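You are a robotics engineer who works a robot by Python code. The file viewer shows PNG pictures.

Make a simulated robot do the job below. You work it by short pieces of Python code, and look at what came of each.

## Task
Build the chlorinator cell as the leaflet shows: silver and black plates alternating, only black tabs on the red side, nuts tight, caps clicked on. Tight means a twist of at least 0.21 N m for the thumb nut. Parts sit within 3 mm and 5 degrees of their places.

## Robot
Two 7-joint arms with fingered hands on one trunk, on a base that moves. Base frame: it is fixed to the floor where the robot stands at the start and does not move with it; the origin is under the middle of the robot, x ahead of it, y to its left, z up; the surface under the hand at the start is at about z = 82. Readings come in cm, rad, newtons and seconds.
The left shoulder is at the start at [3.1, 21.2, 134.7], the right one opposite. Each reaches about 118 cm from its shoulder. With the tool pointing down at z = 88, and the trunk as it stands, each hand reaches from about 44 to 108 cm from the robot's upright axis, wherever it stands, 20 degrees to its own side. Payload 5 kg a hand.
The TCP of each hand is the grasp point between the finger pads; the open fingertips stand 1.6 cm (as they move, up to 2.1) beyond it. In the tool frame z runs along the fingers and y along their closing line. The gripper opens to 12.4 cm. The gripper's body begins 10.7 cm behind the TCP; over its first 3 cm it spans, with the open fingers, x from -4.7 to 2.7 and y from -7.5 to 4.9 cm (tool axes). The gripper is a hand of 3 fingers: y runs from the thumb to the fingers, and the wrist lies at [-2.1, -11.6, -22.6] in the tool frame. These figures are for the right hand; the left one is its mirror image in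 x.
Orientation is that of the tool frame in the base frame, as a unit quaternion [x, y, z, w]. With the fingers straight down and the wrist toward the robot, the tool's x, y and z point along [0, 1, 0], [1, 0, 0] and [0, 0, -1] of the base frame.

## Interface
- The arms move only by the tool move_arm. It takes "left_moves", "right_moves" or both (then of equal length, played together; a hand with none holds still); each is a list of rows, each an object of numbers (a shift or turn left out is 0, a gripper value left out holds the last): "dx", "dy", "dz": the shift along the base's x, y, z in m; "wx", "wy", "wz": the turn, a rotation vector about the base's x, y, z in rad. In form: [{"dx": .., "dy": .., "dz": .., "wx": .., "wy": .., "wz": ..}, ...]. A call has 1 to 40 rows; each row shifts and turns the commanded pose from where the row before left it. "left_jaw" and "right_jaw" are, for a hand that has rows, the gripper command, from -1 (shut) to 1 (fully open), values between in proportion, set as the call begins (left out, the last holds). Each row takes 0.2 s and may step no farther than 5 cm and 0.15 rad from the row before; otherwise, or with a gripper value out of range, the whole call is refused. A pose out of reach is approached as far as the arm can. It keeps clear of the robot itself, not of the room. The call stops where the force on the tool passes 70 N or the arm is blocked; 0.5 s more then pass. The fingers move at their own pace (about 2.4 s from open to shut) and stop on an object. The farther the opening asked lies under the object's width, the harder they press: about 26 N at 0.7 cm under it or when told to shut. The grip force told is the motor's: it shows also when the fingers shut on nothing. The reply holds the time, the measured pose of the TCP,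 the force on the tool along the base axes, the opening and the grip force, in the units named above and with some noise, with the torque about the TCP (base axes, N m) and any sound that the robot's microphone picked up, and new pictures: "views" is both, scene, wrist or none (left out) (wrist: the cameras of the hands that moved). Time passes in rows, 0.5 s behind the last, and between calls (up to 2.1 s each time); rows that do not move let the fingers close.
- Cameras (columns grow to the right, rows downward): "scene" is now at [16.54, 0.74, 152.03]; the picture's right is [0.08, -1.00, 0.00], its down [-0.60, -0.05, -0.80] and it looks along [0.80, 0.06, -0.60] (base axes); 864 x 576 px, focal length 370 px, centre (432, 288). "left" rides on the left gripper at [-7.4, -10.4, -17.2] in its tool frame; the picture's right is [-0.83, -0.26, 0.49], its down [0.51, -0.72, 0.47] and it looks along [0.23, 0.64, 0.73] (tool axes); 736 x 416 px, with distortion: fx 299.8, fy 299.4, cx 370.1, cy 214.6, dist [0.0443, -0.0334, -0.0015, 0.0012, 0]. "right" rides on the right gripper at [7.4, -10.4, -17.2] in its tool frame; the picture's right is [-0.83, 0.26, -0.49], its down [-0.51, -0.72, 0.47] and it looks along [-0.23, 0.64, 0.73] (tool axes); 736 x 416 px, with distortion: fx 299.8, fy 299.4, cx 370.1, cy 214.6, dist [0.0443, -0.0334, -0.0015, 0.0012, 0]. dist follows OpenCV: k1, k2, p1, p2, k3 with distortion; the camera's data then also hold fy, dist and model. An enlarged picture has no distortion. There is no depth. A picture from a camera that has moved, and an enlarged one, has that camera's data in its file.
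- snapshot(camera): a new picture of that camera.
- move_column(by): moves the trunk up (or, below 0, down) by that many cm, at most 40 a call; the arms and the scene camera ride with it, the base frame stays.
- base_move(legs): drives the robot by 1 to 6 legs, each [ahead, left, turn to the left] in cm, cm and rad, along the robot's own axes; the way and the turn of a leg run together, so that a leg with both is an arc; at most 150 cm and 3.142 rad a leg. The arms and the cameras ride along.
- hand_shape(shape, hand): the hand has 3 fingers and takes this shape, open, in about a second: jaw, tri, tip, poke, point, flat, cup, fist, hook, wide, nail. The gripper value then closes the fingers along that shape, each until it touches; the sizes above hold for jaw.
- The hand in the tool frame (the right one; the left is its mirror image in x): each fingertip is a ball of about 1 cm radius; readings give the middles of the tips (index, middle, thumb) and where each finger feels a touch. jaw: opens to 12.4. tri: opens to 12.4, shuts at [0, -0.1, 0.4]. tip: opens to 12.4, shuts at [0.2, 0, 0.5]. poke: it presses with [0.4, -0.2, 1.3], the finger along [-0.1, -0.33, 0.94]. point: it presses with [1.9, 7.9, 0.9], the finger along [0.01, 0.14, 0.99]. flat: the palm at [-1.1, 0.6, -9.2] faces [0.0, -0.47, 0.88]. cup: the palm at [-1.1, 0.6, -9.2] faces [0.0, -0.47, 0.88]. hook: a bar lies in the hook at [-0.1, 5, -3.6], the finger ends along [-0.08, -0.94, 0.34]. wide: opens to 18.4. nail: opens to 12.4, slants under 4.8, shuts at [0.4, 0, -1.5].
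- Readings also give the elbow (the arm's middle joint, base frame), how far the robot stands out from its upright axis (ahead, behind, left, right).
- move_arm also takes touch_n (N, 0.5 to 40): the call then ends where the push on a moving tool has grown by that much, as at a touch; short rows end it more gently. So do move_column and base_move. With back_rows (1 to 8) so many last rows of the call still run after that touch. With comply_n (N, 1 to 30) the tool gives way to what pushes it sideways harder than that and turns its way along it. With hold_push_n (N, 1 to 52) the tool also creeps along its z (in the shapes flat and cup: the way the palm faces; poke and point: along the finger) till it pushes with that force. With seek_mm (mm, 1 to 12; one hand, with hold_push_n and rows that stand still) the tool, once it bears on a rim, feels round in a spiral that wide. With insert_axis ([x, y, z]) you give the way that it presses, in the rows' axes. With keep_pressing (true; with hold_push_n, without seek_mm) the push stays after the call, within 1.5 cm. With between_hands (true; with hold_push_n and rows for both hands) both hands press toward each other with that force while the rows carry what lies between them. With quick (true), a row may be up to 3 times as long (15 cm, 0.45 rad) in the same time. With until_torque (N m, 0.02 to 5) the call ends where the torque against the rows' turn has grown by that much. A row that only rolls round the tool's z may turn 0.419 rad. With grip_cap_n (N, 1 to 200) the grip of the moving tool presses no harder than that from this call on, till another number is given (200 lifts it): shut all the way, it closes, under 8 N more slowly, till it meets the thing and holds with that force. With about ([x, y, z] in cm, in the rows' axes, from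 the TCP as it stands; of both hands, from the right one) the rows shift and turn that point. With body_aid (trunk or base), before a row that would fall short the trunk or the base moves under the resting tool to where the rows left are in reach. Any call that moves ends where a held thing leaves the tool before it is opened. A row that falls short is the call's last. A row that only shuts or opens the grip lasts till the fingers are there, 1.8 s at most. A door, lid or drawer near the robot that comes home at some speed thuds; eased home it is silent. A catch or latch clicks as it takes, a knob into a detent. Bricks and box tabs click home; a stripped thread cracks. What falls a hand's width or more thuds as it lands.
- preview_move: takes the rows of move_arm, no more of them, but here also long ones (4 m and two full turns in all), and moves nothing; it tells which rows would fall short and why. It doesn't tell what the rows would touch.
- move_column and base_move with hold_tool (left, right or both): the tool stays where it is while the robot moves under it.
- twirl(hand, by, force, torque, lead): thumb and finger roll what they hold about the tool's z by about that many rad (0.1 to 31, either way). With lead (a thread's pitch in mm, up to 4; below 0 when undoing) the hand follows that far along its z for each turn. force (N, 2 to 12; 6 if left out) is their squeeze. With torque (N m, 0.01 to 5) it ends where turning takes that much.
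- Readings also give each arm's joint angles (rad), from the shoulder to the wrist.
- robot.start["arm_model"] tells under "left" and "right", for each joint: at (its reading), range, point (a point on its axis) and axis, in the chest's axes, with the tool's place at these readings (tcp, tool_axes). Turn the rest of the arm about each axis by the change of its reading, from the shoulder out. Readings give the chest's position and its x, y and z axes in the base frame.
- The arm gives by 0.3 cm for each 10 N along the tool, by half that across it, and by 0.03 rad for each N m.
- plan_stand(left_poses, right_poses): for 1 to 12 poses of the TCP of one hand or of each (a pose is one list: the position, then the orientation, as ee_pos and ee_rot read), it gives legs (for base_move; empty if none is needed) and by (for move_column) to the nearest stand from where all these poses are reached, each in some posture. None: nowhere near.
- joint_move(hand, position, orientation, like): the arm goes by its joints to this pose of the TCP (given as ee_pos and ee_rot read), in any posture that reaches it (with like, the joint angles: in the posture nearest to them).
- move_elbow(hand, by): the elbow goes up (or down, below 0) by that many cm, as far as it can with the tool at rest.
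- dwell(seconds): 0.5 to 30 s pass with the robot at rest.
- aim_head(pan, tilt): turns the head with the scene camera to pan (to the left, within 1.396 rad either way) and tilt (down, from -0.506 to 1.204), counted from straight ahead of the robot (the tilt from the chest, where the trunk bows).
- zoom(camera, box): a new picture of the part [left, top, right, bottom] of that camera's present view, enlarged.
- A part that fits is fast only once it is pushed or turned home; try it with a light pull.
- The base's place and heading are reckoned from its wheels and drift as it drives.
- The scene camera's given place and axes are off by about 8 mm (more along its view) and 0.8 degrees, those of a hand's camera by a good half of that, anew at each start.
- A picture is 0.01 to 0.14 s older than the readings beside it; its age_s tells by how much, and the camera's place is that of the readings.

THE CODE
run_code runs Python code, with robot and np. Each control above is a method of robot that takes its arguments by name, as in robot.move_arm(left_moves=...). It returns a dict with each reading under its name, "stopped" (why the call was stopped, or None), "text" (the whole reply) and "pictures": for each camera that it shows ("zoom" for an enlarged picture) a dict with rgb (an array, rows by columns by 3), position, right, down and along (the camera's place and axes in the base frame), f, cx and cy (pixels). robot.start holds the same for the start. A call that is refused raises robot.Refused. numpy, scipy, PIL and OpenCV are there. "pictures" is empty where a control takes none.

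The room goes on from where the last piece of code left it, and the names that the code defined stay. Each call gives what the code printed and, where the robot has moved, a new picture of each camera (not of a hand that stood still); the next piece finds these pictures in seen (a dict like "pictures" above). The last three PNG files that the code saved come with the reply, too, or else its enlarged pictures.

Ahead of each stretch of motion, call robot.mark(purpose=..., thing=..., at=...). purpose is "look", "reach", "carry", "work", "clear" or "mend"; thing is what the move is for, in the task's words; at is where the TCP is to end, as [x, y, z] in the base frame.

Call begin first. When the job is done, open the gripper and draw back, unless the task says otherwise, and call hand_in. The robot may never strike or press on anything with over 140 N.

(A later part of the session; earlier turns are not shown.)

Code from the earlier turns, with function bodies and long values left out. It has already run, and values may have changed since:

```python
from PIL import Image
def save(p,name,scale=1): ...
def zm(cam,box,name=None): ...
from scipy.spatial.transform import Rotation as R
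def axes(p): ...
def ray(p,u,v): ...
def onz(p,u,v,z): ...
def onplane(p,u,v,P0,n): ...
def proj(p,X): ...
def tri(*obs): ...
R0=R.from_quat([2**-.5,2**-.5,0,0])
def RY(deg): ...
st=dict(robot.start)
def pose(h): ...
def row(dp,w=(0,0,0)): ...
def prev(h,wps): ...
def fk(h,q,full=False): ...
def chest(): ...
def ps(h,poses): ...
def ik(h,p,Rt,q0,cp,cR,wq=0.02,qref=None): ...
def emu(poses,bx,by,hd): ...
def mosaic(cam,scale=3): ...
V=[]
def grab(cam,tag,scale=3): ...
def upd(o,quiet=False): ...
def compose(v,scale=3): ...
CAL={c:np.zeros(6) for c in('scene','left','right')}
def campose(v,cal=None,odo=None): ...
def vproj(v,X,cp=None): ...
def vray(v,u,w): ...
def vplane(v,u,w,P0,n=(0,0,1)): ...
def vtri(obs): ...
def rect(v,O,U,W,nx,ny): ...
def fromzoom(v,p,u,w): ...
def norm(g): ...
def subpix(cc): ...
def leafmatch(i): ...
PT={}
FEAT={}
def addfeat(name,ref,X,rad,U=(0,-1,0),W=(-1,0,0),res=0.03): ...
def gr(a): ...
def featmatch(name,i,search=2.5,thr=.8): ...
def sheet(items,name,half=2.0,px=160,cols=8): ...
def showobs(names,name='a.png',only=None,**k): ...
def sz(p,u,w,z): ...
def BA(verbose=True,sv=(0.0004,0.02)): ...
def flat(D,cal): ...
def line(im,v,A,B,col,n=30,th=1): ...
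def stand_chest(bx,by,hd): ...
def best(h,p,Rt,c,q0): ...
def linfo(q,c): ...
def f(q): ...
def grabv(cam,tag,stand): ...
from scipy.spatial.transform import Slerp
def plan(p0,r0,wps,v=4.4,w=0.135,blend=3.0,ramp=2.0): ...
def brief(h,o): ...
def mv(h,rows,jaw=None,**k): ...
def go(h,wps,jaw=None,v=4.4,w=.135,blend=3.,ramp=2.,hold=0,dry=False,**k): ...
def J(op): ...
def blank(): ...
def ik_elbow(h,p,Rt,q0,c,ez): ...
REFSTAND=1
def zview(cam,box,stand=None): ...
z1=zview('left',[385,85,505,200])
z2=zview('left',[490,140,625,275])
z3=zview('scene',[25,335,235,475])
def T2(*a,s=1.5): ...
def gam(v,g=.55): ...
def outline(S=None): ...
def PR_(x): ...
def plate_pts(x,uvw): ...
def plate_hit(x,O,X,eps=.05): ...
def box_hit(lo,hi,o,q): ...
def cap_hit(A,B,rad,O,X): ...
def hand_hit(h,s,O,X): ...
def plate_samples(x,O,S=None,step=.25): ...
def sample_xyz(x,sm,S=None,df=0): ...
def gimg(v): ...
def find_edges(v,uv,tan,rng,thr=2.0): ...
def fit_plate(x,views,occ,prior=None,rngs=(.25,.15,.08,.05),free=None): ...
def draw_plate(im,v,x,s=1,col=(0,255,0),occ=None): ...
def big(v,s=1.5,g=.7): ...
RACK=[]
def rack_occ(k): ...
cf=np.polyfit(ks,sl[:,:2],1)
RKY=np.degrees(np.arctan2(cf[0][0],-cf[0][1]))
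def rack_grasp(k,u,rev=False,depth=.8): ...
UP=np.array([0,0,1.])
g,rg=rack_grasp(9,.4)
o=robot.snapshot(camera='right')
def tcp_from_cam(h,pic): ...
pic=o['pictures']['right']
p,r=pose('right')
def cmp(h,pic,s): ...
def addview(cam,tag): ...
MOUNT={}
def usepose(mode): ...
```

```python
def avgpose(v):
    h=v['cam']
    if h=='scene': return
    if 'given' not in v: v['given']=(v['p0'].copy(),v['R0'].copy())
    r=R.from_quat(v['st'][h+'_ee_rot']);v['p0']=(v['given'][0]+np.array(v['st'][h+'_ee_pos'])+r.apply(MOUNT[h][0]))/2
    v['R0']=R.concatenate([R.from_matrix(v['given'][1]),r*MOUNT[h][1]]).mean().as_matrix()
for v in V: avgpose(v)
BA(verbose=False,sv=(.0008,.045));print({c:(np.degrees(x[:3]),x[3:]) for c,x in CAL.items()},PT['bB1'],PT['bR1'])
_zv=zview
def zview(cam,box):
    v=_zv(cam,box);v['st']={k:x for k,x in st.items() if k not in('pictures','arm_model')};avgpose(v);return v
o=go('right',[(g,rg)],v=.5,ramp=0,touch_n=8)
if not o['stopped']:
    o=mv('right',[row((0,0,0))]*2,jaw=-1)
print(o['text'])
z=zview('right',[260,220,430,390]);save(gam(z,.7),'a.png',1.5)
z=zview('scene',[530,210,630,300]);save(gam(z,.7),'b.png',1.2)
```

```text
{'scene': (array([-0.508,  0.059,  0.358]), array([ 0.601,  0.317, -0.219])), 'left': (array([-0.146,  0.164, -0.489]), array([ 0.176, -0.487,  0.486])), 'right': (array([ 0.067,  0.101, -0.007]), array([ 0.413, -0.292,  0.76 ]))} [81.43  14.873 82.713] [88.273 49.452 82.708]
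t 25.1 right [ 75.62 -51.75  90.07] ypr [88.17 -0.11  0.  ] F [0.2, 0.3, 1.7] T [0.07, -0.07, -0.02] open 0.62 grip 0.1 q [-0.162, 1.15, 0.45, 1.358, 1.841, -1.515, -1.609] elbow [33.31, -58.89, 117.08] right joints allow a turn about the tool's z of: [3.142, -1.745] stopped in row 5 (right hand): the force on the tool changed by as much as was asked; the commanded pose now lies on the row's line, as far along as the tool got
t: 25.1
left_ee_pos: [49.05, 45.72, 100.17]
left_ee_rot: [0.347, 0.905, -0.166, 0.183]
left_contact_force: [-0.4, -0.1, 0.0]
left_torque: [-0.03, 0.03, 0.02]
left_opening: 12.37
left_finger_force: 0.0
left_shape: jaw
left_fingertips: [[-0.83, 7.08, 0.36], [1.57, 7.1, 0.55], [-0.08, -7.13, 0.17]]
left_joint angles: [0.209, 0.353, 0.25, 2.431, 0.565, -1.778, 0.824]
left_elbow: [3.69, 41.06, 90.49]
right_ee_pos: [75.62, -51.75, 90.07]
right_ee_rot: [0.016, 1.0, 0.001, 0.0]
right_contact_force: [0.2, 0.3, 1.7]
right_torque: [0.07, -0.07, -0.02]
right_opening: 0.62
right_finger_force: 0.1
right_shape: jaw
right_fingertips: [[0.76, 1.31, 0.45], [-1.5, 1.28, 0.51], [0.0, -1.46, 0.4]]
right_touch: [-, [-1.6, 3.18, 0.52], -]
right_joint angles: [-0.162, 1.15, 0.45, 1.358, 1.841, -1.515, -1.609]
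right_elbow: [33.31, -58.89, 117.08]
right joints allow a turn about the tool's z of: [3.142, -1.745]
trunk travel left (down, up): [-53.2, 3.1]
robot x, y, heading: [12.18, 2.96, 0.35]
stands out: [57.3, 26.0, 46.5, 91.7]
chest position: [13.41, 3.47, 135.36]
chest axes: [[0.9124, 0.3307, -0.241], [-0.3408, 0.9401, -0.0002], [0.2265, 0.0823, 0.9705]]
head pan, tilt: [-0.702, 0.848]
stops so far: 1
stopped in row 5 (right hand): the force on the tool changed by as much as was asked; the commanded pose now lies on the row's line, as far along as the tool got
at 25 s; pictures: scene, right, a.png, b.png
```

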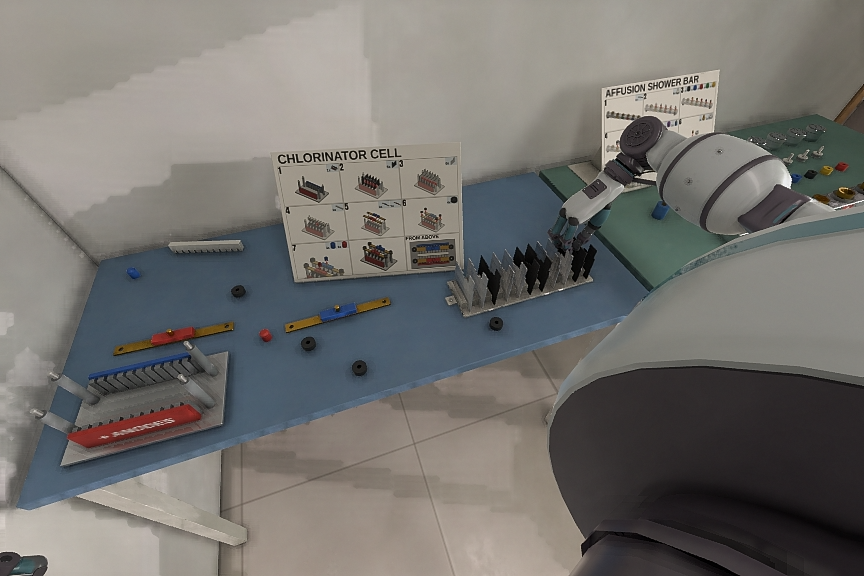

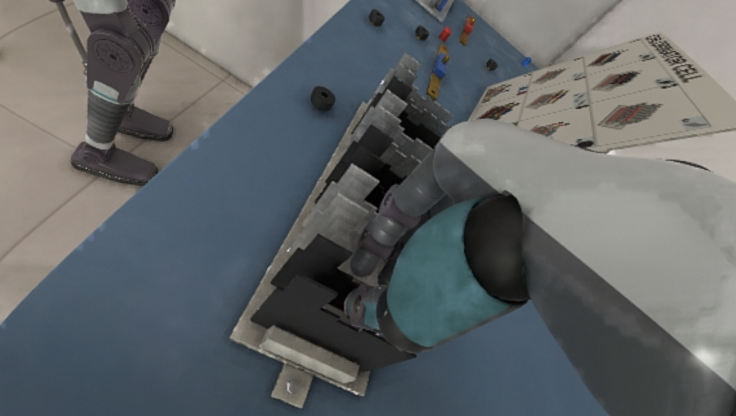

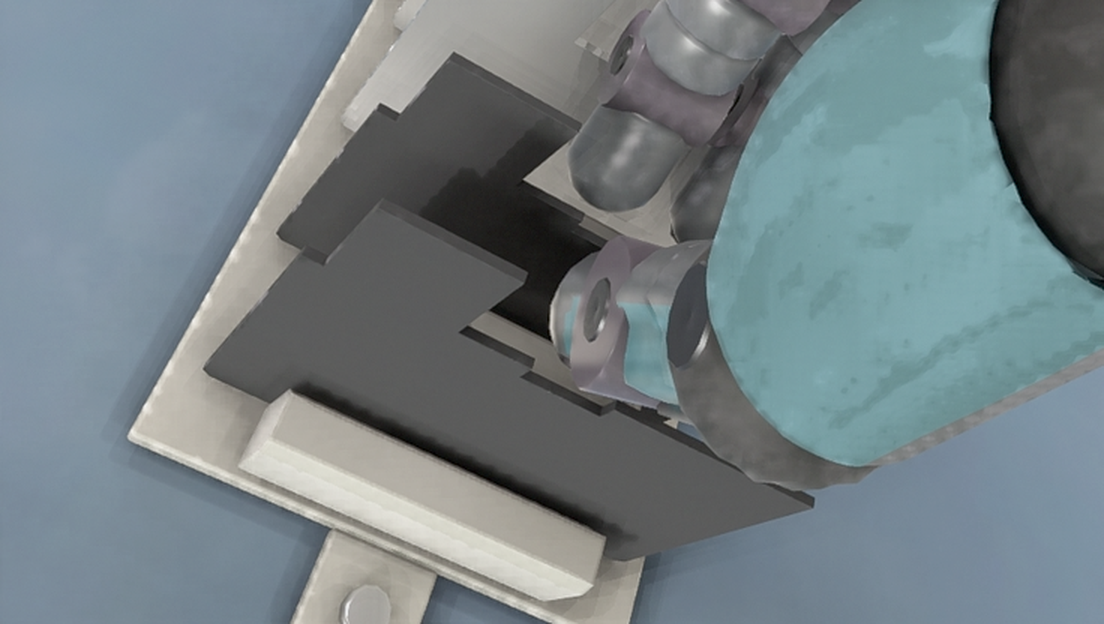

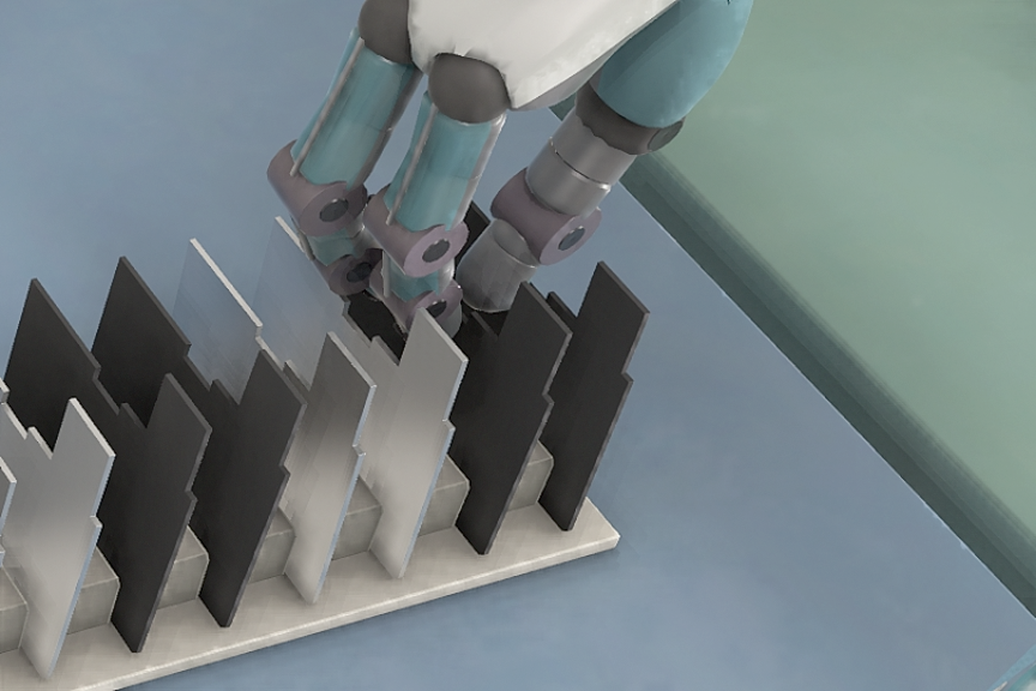

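```python
za=zview('right',[230,200,430,400]);zb=zview('scene',[510,222,630,302])
for k in(7,8,9,10):
    best_=[]
    for lean in(-2.7,0,2.7):
        x0=RACK[k].copy();x0[4]=lean;x0[1]=(k*cf[0]+cf[1])[1]+np.radians(lean)*1.05
        x,e,D=fit_plate(x0,[za,zb],rack_occ(k),prior=[.3,.2,.1,1,3,1],rngs=(.2,.1,.05));best_.append((sum(n for n,m in e if m<.03),x,e))
    for b_ in best_: print(k+1,b_)
    RACK[k]=max(best_,key=lambda a:a[0])[1]
for v,nm in((zb,'a.png'),(za,'b.png')):
    im=big(v)
    for k in(7,8,9,10): draw_plate(im,v,RACK[k],1.5,occ=rack_occ(k))
    Image.fromarray(im).save(nm)
zl=zview('left',[640,240,736,330]);save(zl,'c.png',.5)
p,r=pose('right');print(p+r.apply([-1.6,3.18,.52]),plate_pts(RACK[8],[2,0,6.97]))
```

```text
8 (105, array([ 75.487, -45.744,  82.845,  -1.469,  -4.105,  -1.548]), [(15, 0.016), (90, 0.006)])
8 (102, array([ 75.446, -45.7  ,  82.782,  -1.358,  -2.831,  -0.181]), [(16, 0.01), (86, 0.004)])
8 (43, array([ 75.438, -45.534,  82.926,  -1.694,   2.449,   0.078]), [(18, 0.014), (25, 0.021)])
9 (106, array([ 75.408, -48.724,  82.876,  -0.329,  -3.117,  -0.442]), [(40, 0.015), (66, 0.004)])
9 (110, array([ 75.384, -48.793,  82.75 ,  -1.272,  -2.704,   0.019]), [(45, 0.009), (65, 0.005)])
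9 (59, array([ 75.408, -48.696,  82.879,  -2.495,   2.539,  -0.595]), [(39, 0.009), (20, 0.024)])
10 (112, array([ 75.288, -51.75 ,  82.726,  -1.457,  -0.23 ,  -0.005]), [(59, 0.008), (53, 0.005)])
10 (113, array([ 75.258, -51.85 ,  82.958,  -0.881,  -0.127,  -0.059]), [(60, 0.004), (53, 0.005)])
10 (113, array([ 75.257, -51.852,  82.963,  -0.921,  -0.109,  -0.053]), [(60, 0.004), (53, 0.005)])
11 (124, array([ 75.15 , -54.983,  82.847,  -1.255,  -3.25 ,   0.186]), [(73, 0.006), (51, 0.016)])
11 (131, array([ 75.157, -54.962,  82.744,  -1.277,  -2.487,   0.01 ]), [(71, 0.007), (60, 0.004)])
11 (111, array([ 75.16 , -54.957,  82.74 ,  -1.299,  -2.355,  -0.053]), [(73, 0.005), (38, 0.007)])
[ 77.321 -48.622  89.556] [ 77.394 -48.509  89.711]
at 25 s; pictures: a.png, b.png, c.png
```

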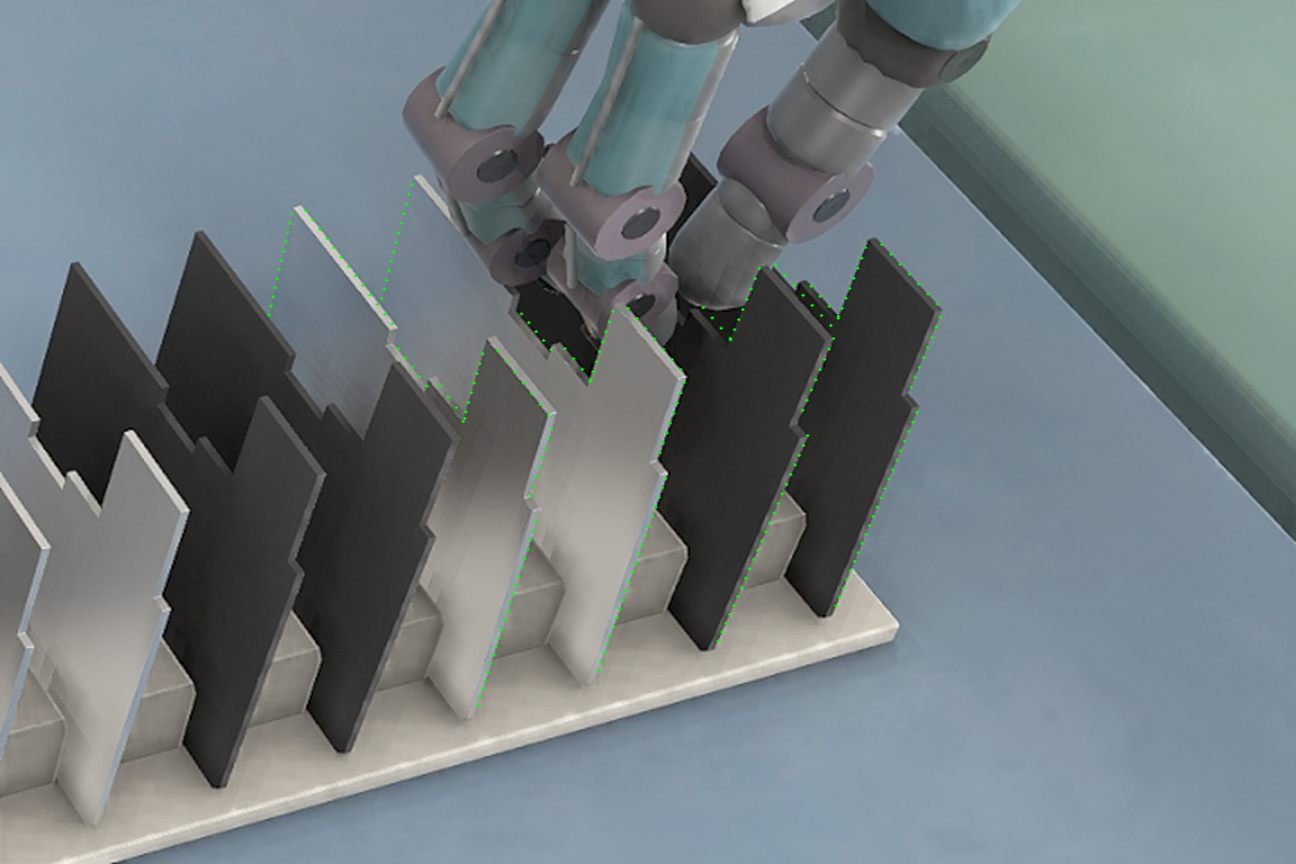

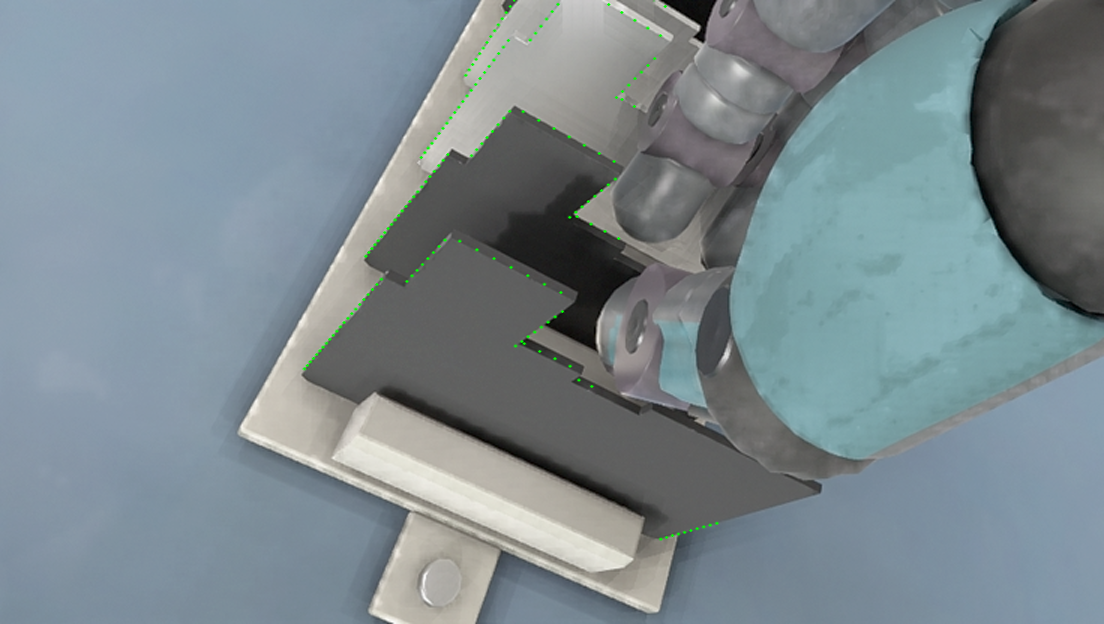

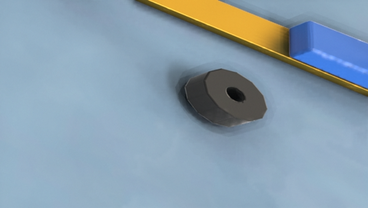

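```python
ZR=82.76
g,rg=rack_grasp(9,-0.1)
robot.mark(purpose='mend',thing='black plate',at=[g[0],g[1],95.5])
go('right',[((g[0],g[1],95.5),rg)],v=2.5)
o=upd(robot.hand_shape(shape='tip',hand='right'),True);brief('right',o);print(st['right_fingertips'])
robot.mark(purpose='reach',thing='black plate',at=[g[0],g[1],94.3])
go('right',[((g[0],g[1],94.3),rg)],jaw=J(.7),v=.15,ramp=0,hold=2);print(st['right_fingertips'])
za=zview('right',[300,150,480,370]);save(gam(za,.7),'a.png',1.5)
zb=zview('scene',[535,170,635,265]);save(gam(zb,.7),'b.png',1.5)
```

```text
t 26.8 right [ 75.1  -51.46  95.61] ypr [88.17  0.    0.23] F [-0.4, 0.9, 0.3] T [-0.01, -0.03, 0.05] open 0.64 grip 0.0 q [-0.223, 1.157, 0.592, 1.435, 1.84, -1.581, -1.531] elbow [32.74, -59.48, 118.12] right joints allow a turn about the tool's z of: [2.967, -1.745]
t 27.7 right [ 75.12 -51.47  95.6 ] ypr [88.17  0.    0.23] F [0.3, -0.6, 0.0] T [0.01, -0.02, 0.02] open 11.05 grip 0.0 q [-0.223, 1.157, 0.59, 1.433, 1.841, -1.583, -1.531] elbow [32.74, -59.48, 118.12]
[[0.13, 7.04, 0.3], [-1.3, -0.41, -5.59], [0.18, -7.0, 0.31]]
t 30.4 right [ 74.94 -51.91  94.39] ypr [88.74  0.12  0.11] F [0.3, 0.8, -0.3] T [0.0, -0.02, -0.02] open 0.69 grip 0.0 q [-0.223, 1.159, 0.562, 1.414, 1.845, -1.567, -1.56] elbow [32.74, -59.48, 118.12] right joints allow a turn about the tool's z of: [4.014, -1.745]
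[[0.31, 1.31, 0.53], [-1.24, -0.35, -5.69], [0.02, -1.34, 0.3]]
at 30 s; pictures: scene, right, a.png, b.png
```

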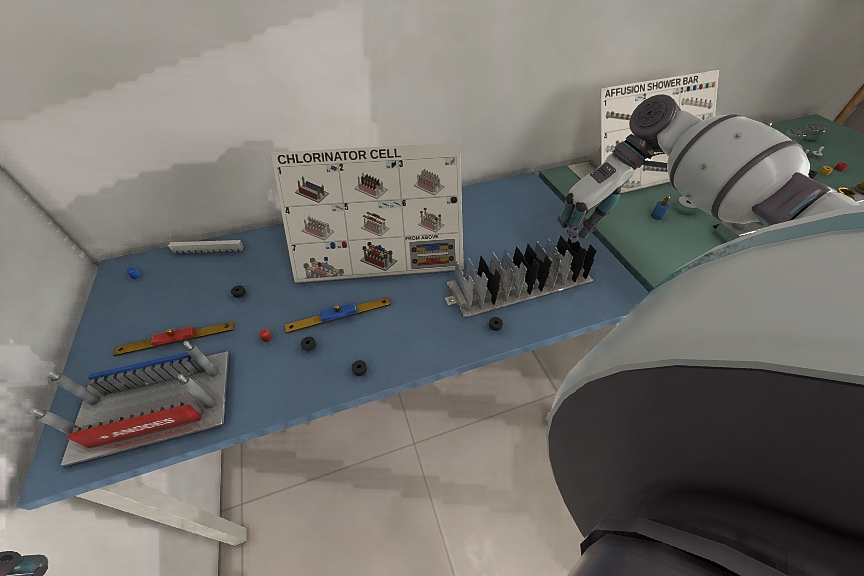

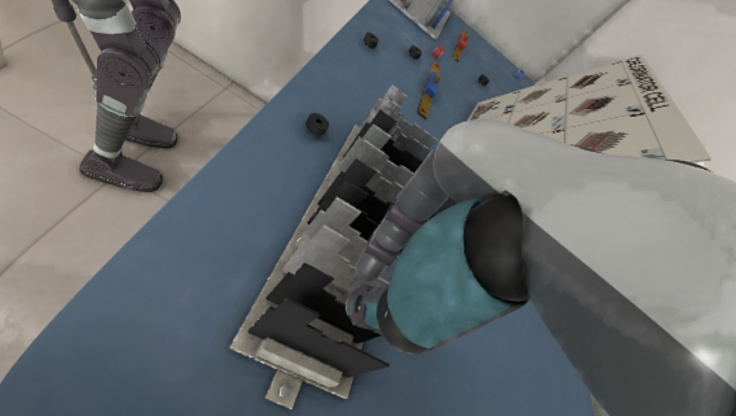

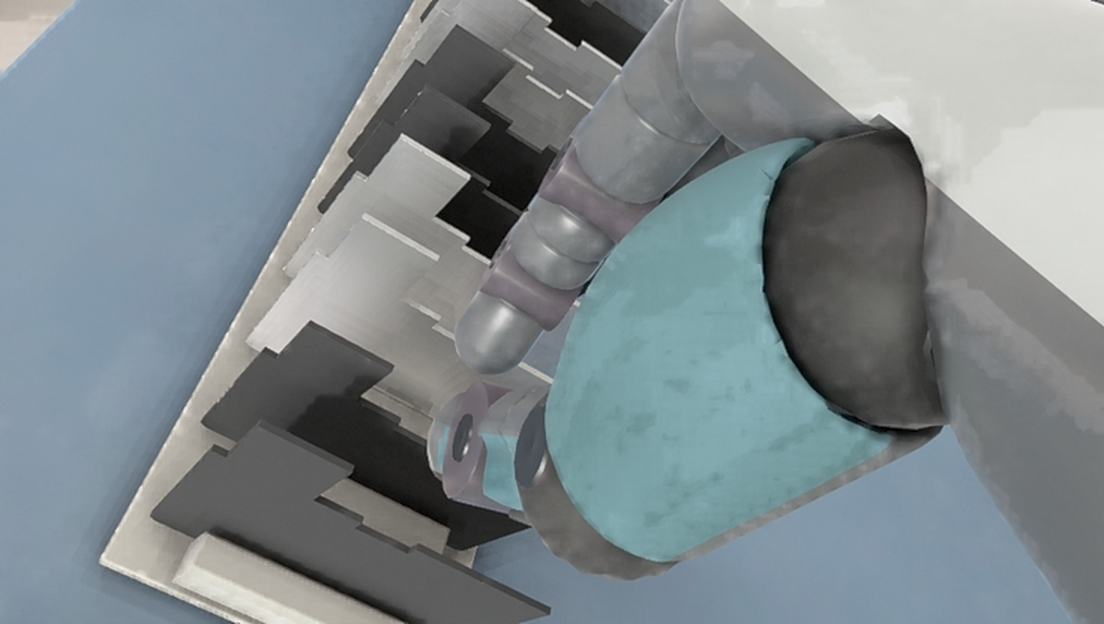

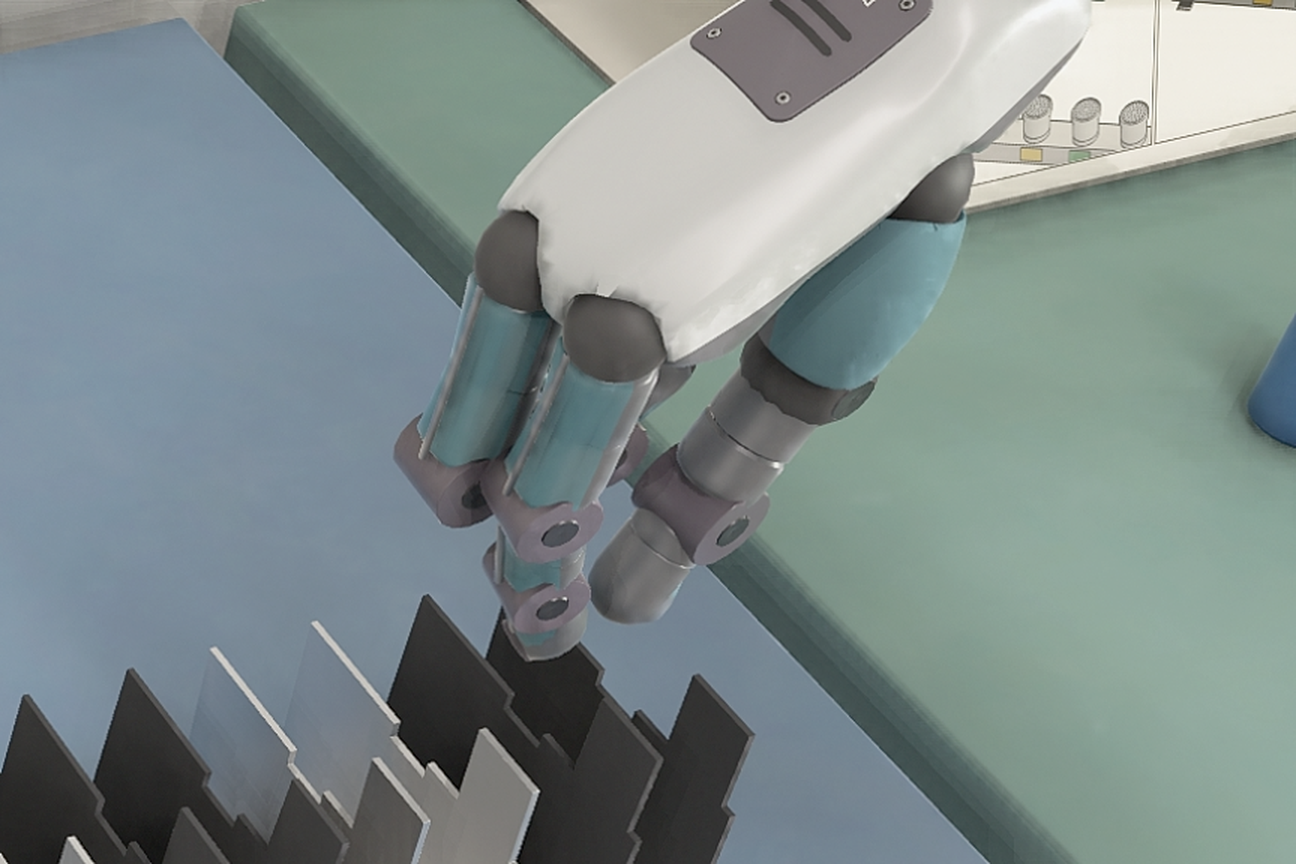

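```python
CMD={'right':(np.array([74.94,-51.903,94.25]),R.from_euler('ZYX',[88.6,.1,0],degrees=True)*R0),'left':pose('left')}
def go(h,wps,jaw=None,v=4.4,w=.135,blend=3.,ramp=2.,hold=0,dry=False,**k):
    p0,r0=CMD[h];rows=plan(p0,r0,wps,v,w,blend,ramp)+[row((0,0,0))]*hold
    if dry: print(len(rows),robot.preview_move(**{h+'_moves':rows[:40]})['text']);return rows
    assert len(rows)<=40,len(rows)
    pe=np.array(wps[-1][0],float);re=[x[1] for x in [(0,r0)]+list(wps) if x[1] is not None][-1]
    o=mv(h,rows,jaw,**k);pm,rm=pose(h)
    if not o['stopped'] and not any(a in k for a in('hold_push_n','comply_n','seek_mm')): CMD[h]=(pe,re);print('   err',pm-pe,np.degrees((rm*re.inv()).as_rotvec()))
    elif o['stopped'] and "row's line" in str(o['text']) and len(wps)==1:
        d=pe-p0;a=np.clip((pm-p0)@d/(d@d),0,1);CMD[h]=(p0+d*a,Slerp([0,1],R.concatenate([r0,re]))(a))
    else: CMD[h]=(pm,rm)
    return o
Z0=row((0,0,0))
def frame(n,c):
    y=np.array(n,float);y/=np.linalg.norm(y);z=np.array([0,0,1.])-y*y[2];z/=np.linalg.norm(z);return np.array(c,float),R.from_matrix(np.stack([np.cross(y,z),y,z],1))
GF=frame((.28,2.2,.17),(.17,-.02,.43))
def tool_for(pg,rg,G=None):
    G=G or GF;r=rg*G[1].inv();return np.array(pg)-r.apply(G[0]),r
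UG,VG=-3.4,8.8
def rack_grasp(k,rev=False,u=None,v=None):
    c_=k*cf[0]+cf[1]+[.08,-.05];Z=R.from_euler('z',RKY,degrees=True)
    return tool_for(np.r_[c_,ZR+(v or VG)]+Z.apply([UG if u is None else u,0,0]),RY(RKY+(-90 if rev else 90)))
g,rg=rack_grasp(9);print(g)
robot.mark(purpose='reach',thing='black plate',at=g.tolist())
go('right',[(g+UP*2.3,rg)],v=1.5,w=.06)
o=go('right',[(g,rg)],v=.5,ramp=0,touch_n=5)
print(st.get('right_touch') if 'right_touch' in o else None,st['right_fingertips'])
za=zview('right',[260,200,440,390]);save(gam(za,.7),'a.png',1.5)
zb=zview('scene',[535,205,635,300]);save(gam(zb,.7),'b.png',1.3)
```

```text
[ 71.986 -51.73   91.989]
t 31.7 right [ 72.01 -51.57  94.31] ypr [81.03 -4.57  0.36] F [0.1, -0.2, -0.7] T [-0.01, 0.0, 0.03] open 0.67 grip 0.1 q [-0.302, 1.045, 0.716, 1.485, 1.84, -1.56, -1.459] elbow [28.37, -58.62, 114.75] right joints allow a turn about the tool's z of: [2.967, -1.92]
   err [0.024 0.16  0.021] [ 0.19  -0.228  0.029]
t 33.1 right [ 71.97 -51.7   92.  ] ypr [81.03 -4.45  0.46] F [0.6, -0.5, -0.2] T [-0.01, 0.0, -0.01] open 0.67 grip 0.1 q [-0.284, 1.033, 0.675, 1.463, 1.827, -1.543, -1.489] elbow [28.28, -58.61, 113.77] right joints allow a turn about the tool's z of: [2.967, -1.745]
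   err [-0.016  0.03   0.011] [ 0.085 -0.104  0.033]
None [[0.31, 1.31, 0.53], [-1.24, -0.35, -5.69], [0.01, -1.37, 0.38]]
at 33 s; pictures: scene, right, a.png, b.png
```

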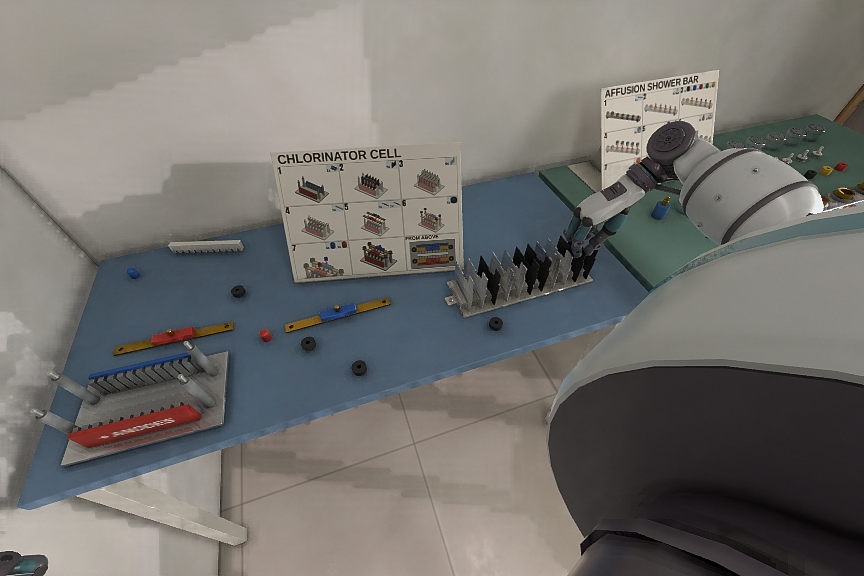

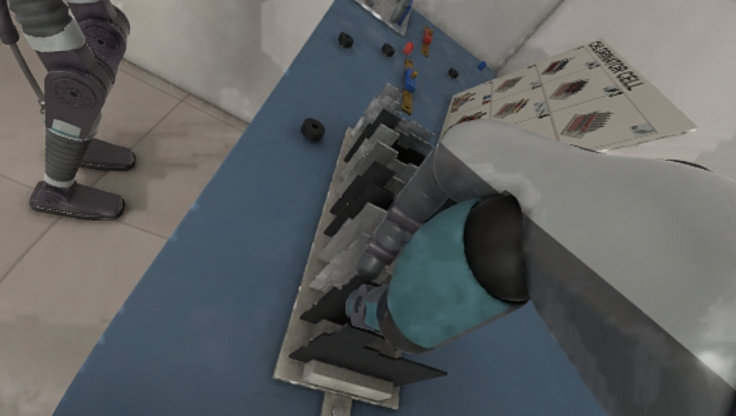

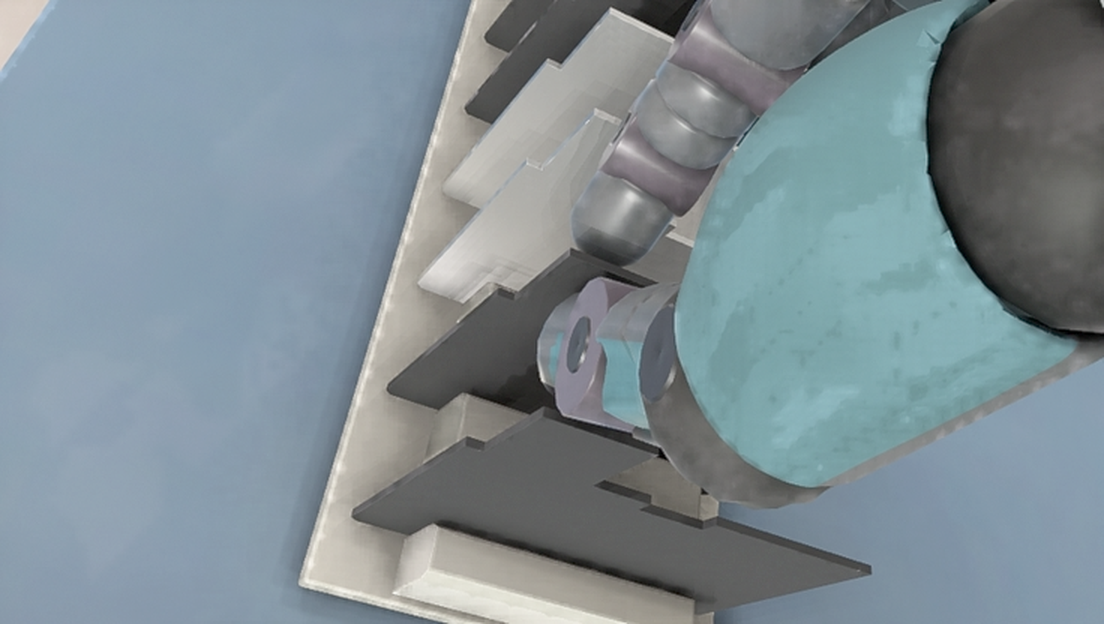

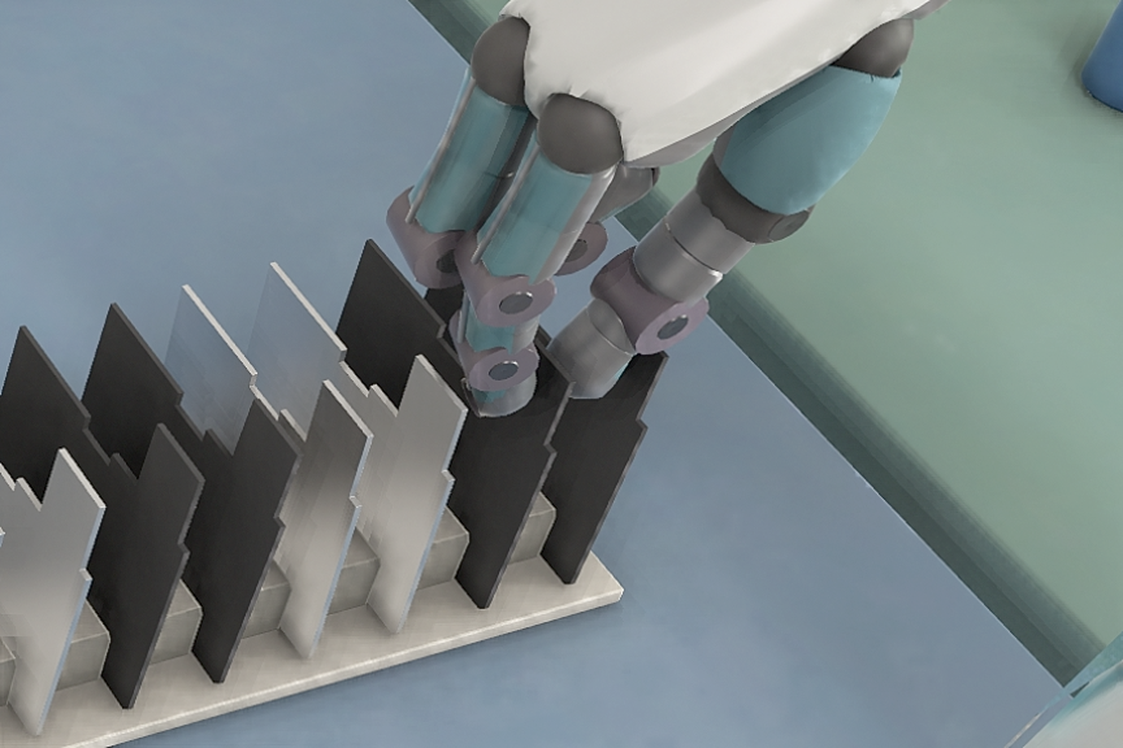

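```python
o=mv('right',[Z0],jaw=-1);print(st['right_fingertips'],o.get('right_touch'))
robot.mark(purpose='carry',thing='black plate',at=(g+UP*1.5).tolist())
o=go('right',[(g+UP*1.5,rg)],v=.8,ramp=0,hold=2);print(st['right_fingertips'],o.get('right_touch'))
za=zview('right',[260,220,440,390]);zb=zview('scene',[535,205,635,300])
x0=np.r_[9*cf[0]+cf[1]+[.08,-.05],ZR+1.5,RKY,0,0]
x,e,D=fit_plate(x0,[za,zb],rack_occ(9),prior=[.5,.3,.5,2,3,5],rngs=(.3,.2,.1,.05));print(x0,x,e)
for v,nm in((zb,'b.png'),(za,'a.png')):
    im=big(v);draw_plate(im,v,x,1.5,occ=rack_occ(9));Image.fromarray(im).save(nm)
```

```text
t 34.0 right [ 71.97 -51.71  91.99] ypr [81.03 -4.45  0.46] F [-0.2, -0.1, -0.3] T [-0.02, 0.0, -0.01] open 0.0 grip 26.3 q [-0.286, 1.033, 0.675, 1.463, 1.827, -1.541, -1.489] elbow [28.28, -58.61, 113.77] right joints allow a turn about the tool's z of: [2.967, -1.745]
[[0.47, 0.77, 0.47], [-1.3, -0.53, -5.98], [0.06, -0.64, 0.33]] [[0.25, 0.22, 0.43], None, [0.09, 0.04, 0.4]]
t 35.1 right [ 72.16 -51.63  93.38] ypr [80.91 -4.45  0.47] F [-0.7, -0.2, 0.7] T [0.0, 0.02, -0.02] open 0.0 grip 25.7 q [-0.302, 1.049, 0.696, 1.473, 1.843, -1.546, -1.473] elbow [28.67, -58.65, 114.89] right joints allow a turn about the tool's z of: [2.967, -1.745]
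   err [ 0.174  0.1   -0.109] [ 0.085 -0.1   -0.081]
[[0.27, 0.74, 0.56], [-1.25, -0.28, -6.93], [0.06, -0.64, 0.33]] [[0.27, 0.13, 0.31], None, [0.11, 0.0, 0.29]]
[ 75.214 -51.794  84.26   -1.74    0.      0.   ] [ 75.219 -51.795  84.384  -0.604  -0.818   0.826] [(39, 0.003), (55, 0.026)]
at 35 s; pictures: scene, right, b.png, a.png
```

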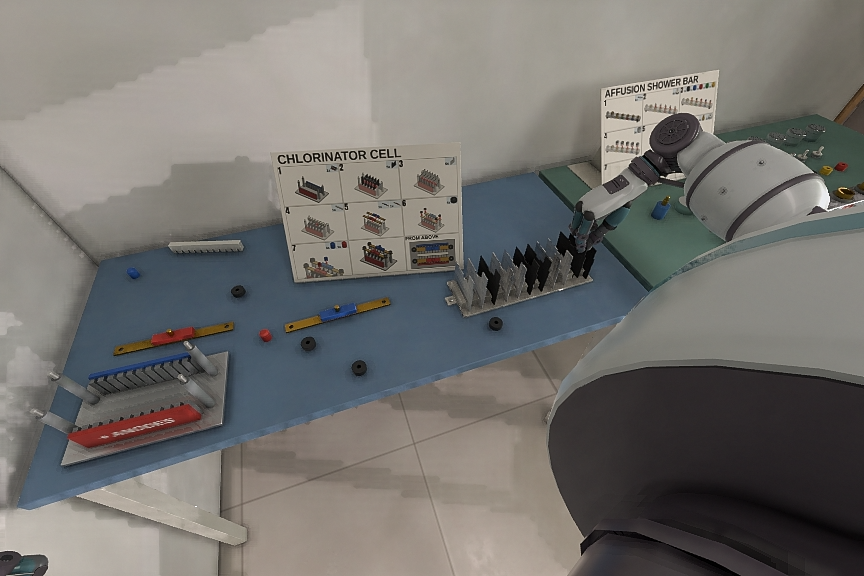

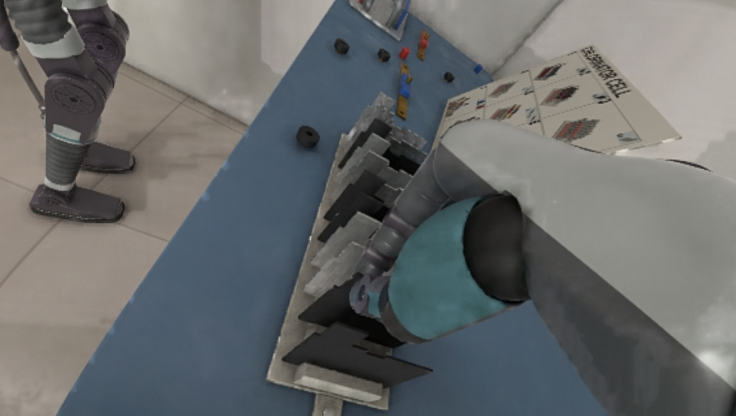

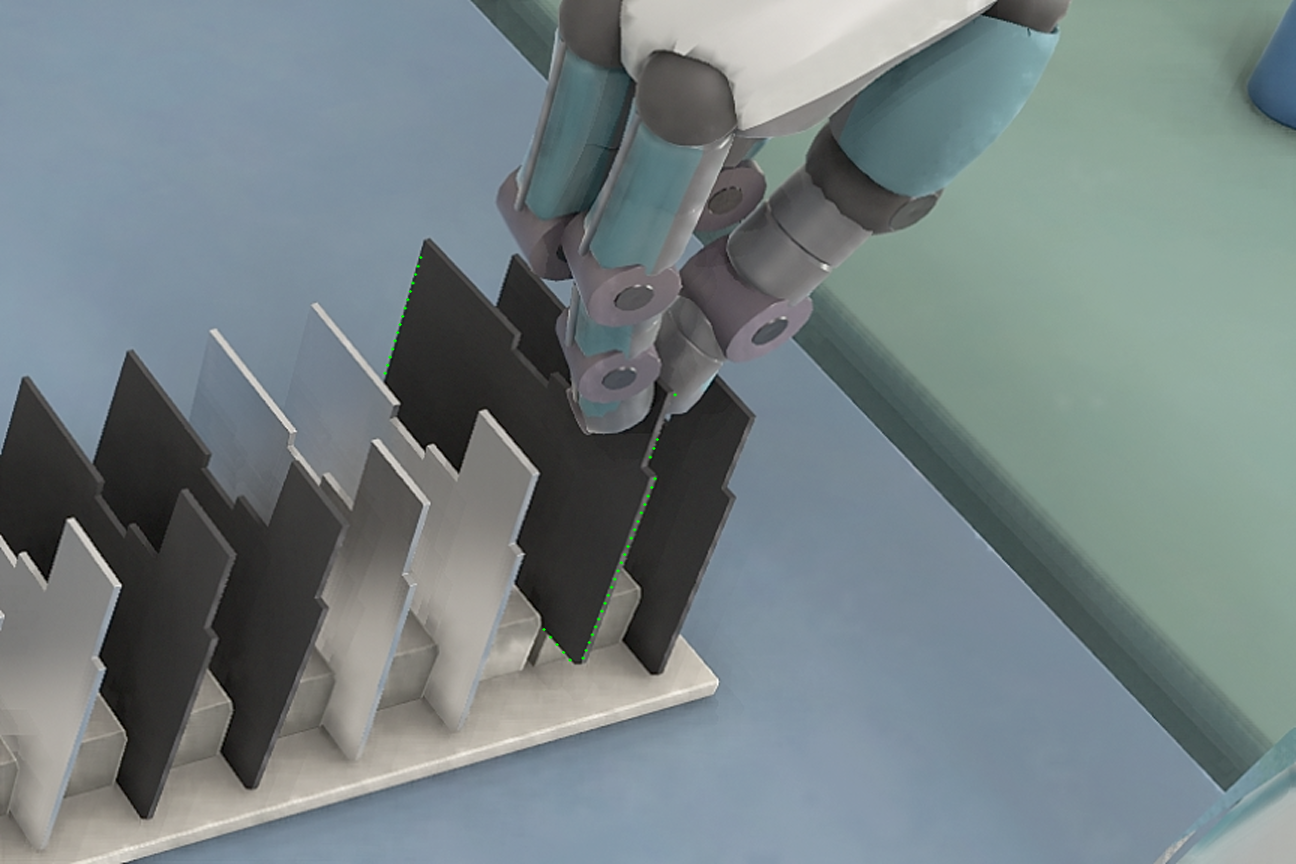

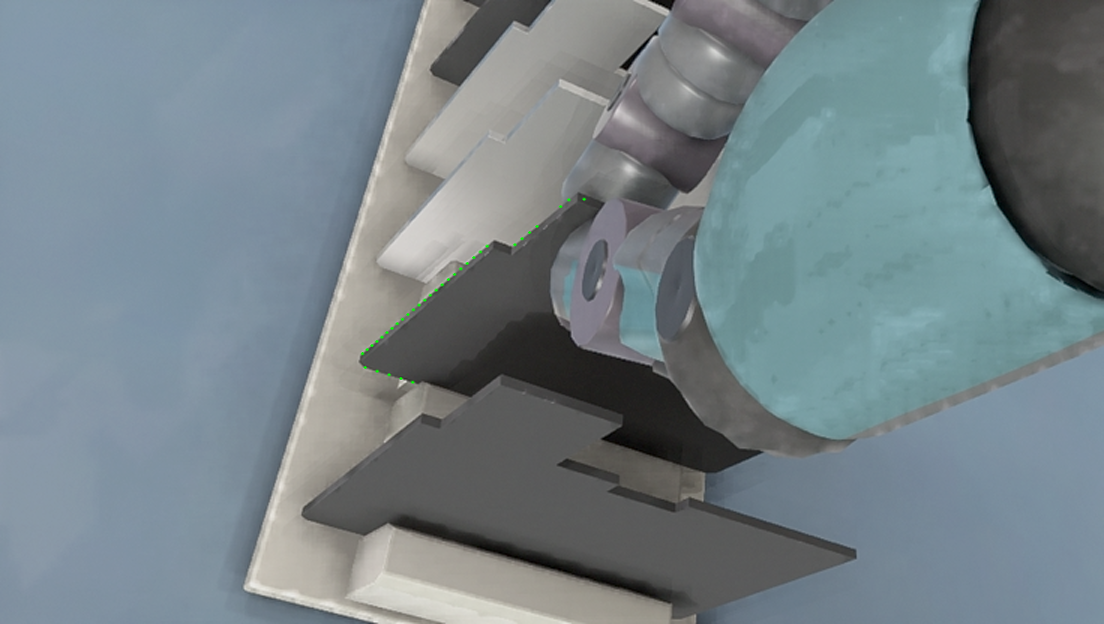

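```python
z1['dv']=z2['dv']=V[9]['dv'];z3['dv']=V[14]['dv']
for z in(z1,z2): z['p0'],z['R0']=V[16]['p0'],V[16]['R0'];z['dv']=V[16]['dv']
z3['p0'],z3['R0']=V[14]['p0'],V[14]['R0']
pts=dict(sFL=T2((z1,486,58),(z3,149,235)),sNL=T2((z1,338,226),(z3,51,469)),sFR=T2((z2,781,130),(z3,992,50)),sNR=T2((z2,703,334),(z3,956,256)),
 hFL=T2((z1,476,115),(z3,195,262)),hNL=T2((z1,332,281),(z3,99,492)),hFR=T2((z2,738,173),(z3,1020,78)),hNR=T2((z2,659,372),(z3,986,282)),t0b=T2((z1,481,379),(z3,493,369)))
for k,v in pts.items(): print(k,v)
CELL=np.array([72.365,41.483,-4.34]);ZB=83.4;PITCH=1.589
def cellpt(X,Y,z): return np.r_[CELL[:2],0]+R.from_euler('z',CELL[2],degrees=True).apply([X,Y,z])
def slotY(s): return (6-s)*PITCH      # s=1..11 from the left
def cell_grasp(s,rev,h):
    return tool_for(cellpt(-UG if rev else UG,slotY(s),ZB+VG+h),RY(CELL[2]+90))
t,rt=cell_grasp(2,False,7.5);print(t)
wps=[(np.r_[g[:2],105],rg,3),(np.r_[t[:2],106.5],rt,3),(t,rt)]
robot.mark(purpose='carry',thing='black plate',at=t.tolist())
go('right',wps,dry=True)
o=go('right',wps);print(st['right_fingertips'],o.get('right_touch'))
```

```text
sFL (array([76.651, 51.833, 94.47 ]), [0.08, 0.08])
sNL (array([69.939, 52.372, 94.392]), [0.09, 0.09])
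sFR (array([74.988, 30.697, 94.441]), [0.08, 0.08])
sNR (array([68.248, 31.228, 94.43 ]), [0.07, 0.07])
hFL (array([76.657, 51.81 , 92.854]), [0.06, 0.06])
hNL (array([69.917, 52.353, 92.842]), [0.04, 0.04])
hFR (array([75.019, 30.68 , 92.827]), [0.05, 0.05])
hNR (array([68.266, 31.223, 92.824]), [0.04, 0.04])
t0b (array([77.484, 50.336, 83.302]), [0.07, 0.07])
[ 69.624  48.031 100.129]
29 every row is in reach
right fingertips at the last pose, as now bent (base frame): [[69.5, 48.9, 99.6], [70.8, 46.9, 107.0], [69.5, 47.3, 99.7]]
t 42.0 right [ 69.53  48.33 100.04] ypr [78.6  -4.32  0.55] F [0.0, -0.4, -0.2] T [0.01, 0.02, -0.01] open 0.0 grip 26.1 q [1.117, 0.113, -0.911, 1.569, 0.794, -1.272, 0.017] elbow [59.08, -5.35, 105.95] right joints allow a turn about the tool's z of: [1.745, -2.967]
   err [-0.094  0.299 -0.089] [-0.025 -0.003  0.217]
[[0.38, 0.67, 0.52], [-1.28, -0.26, -7.02], [-0.11, -0.74, 0.32]] [[0.26, 0.15, 0.38], None, [0.17, 0.03, 0.46]]
at 42 s; pictures: scene, right
```

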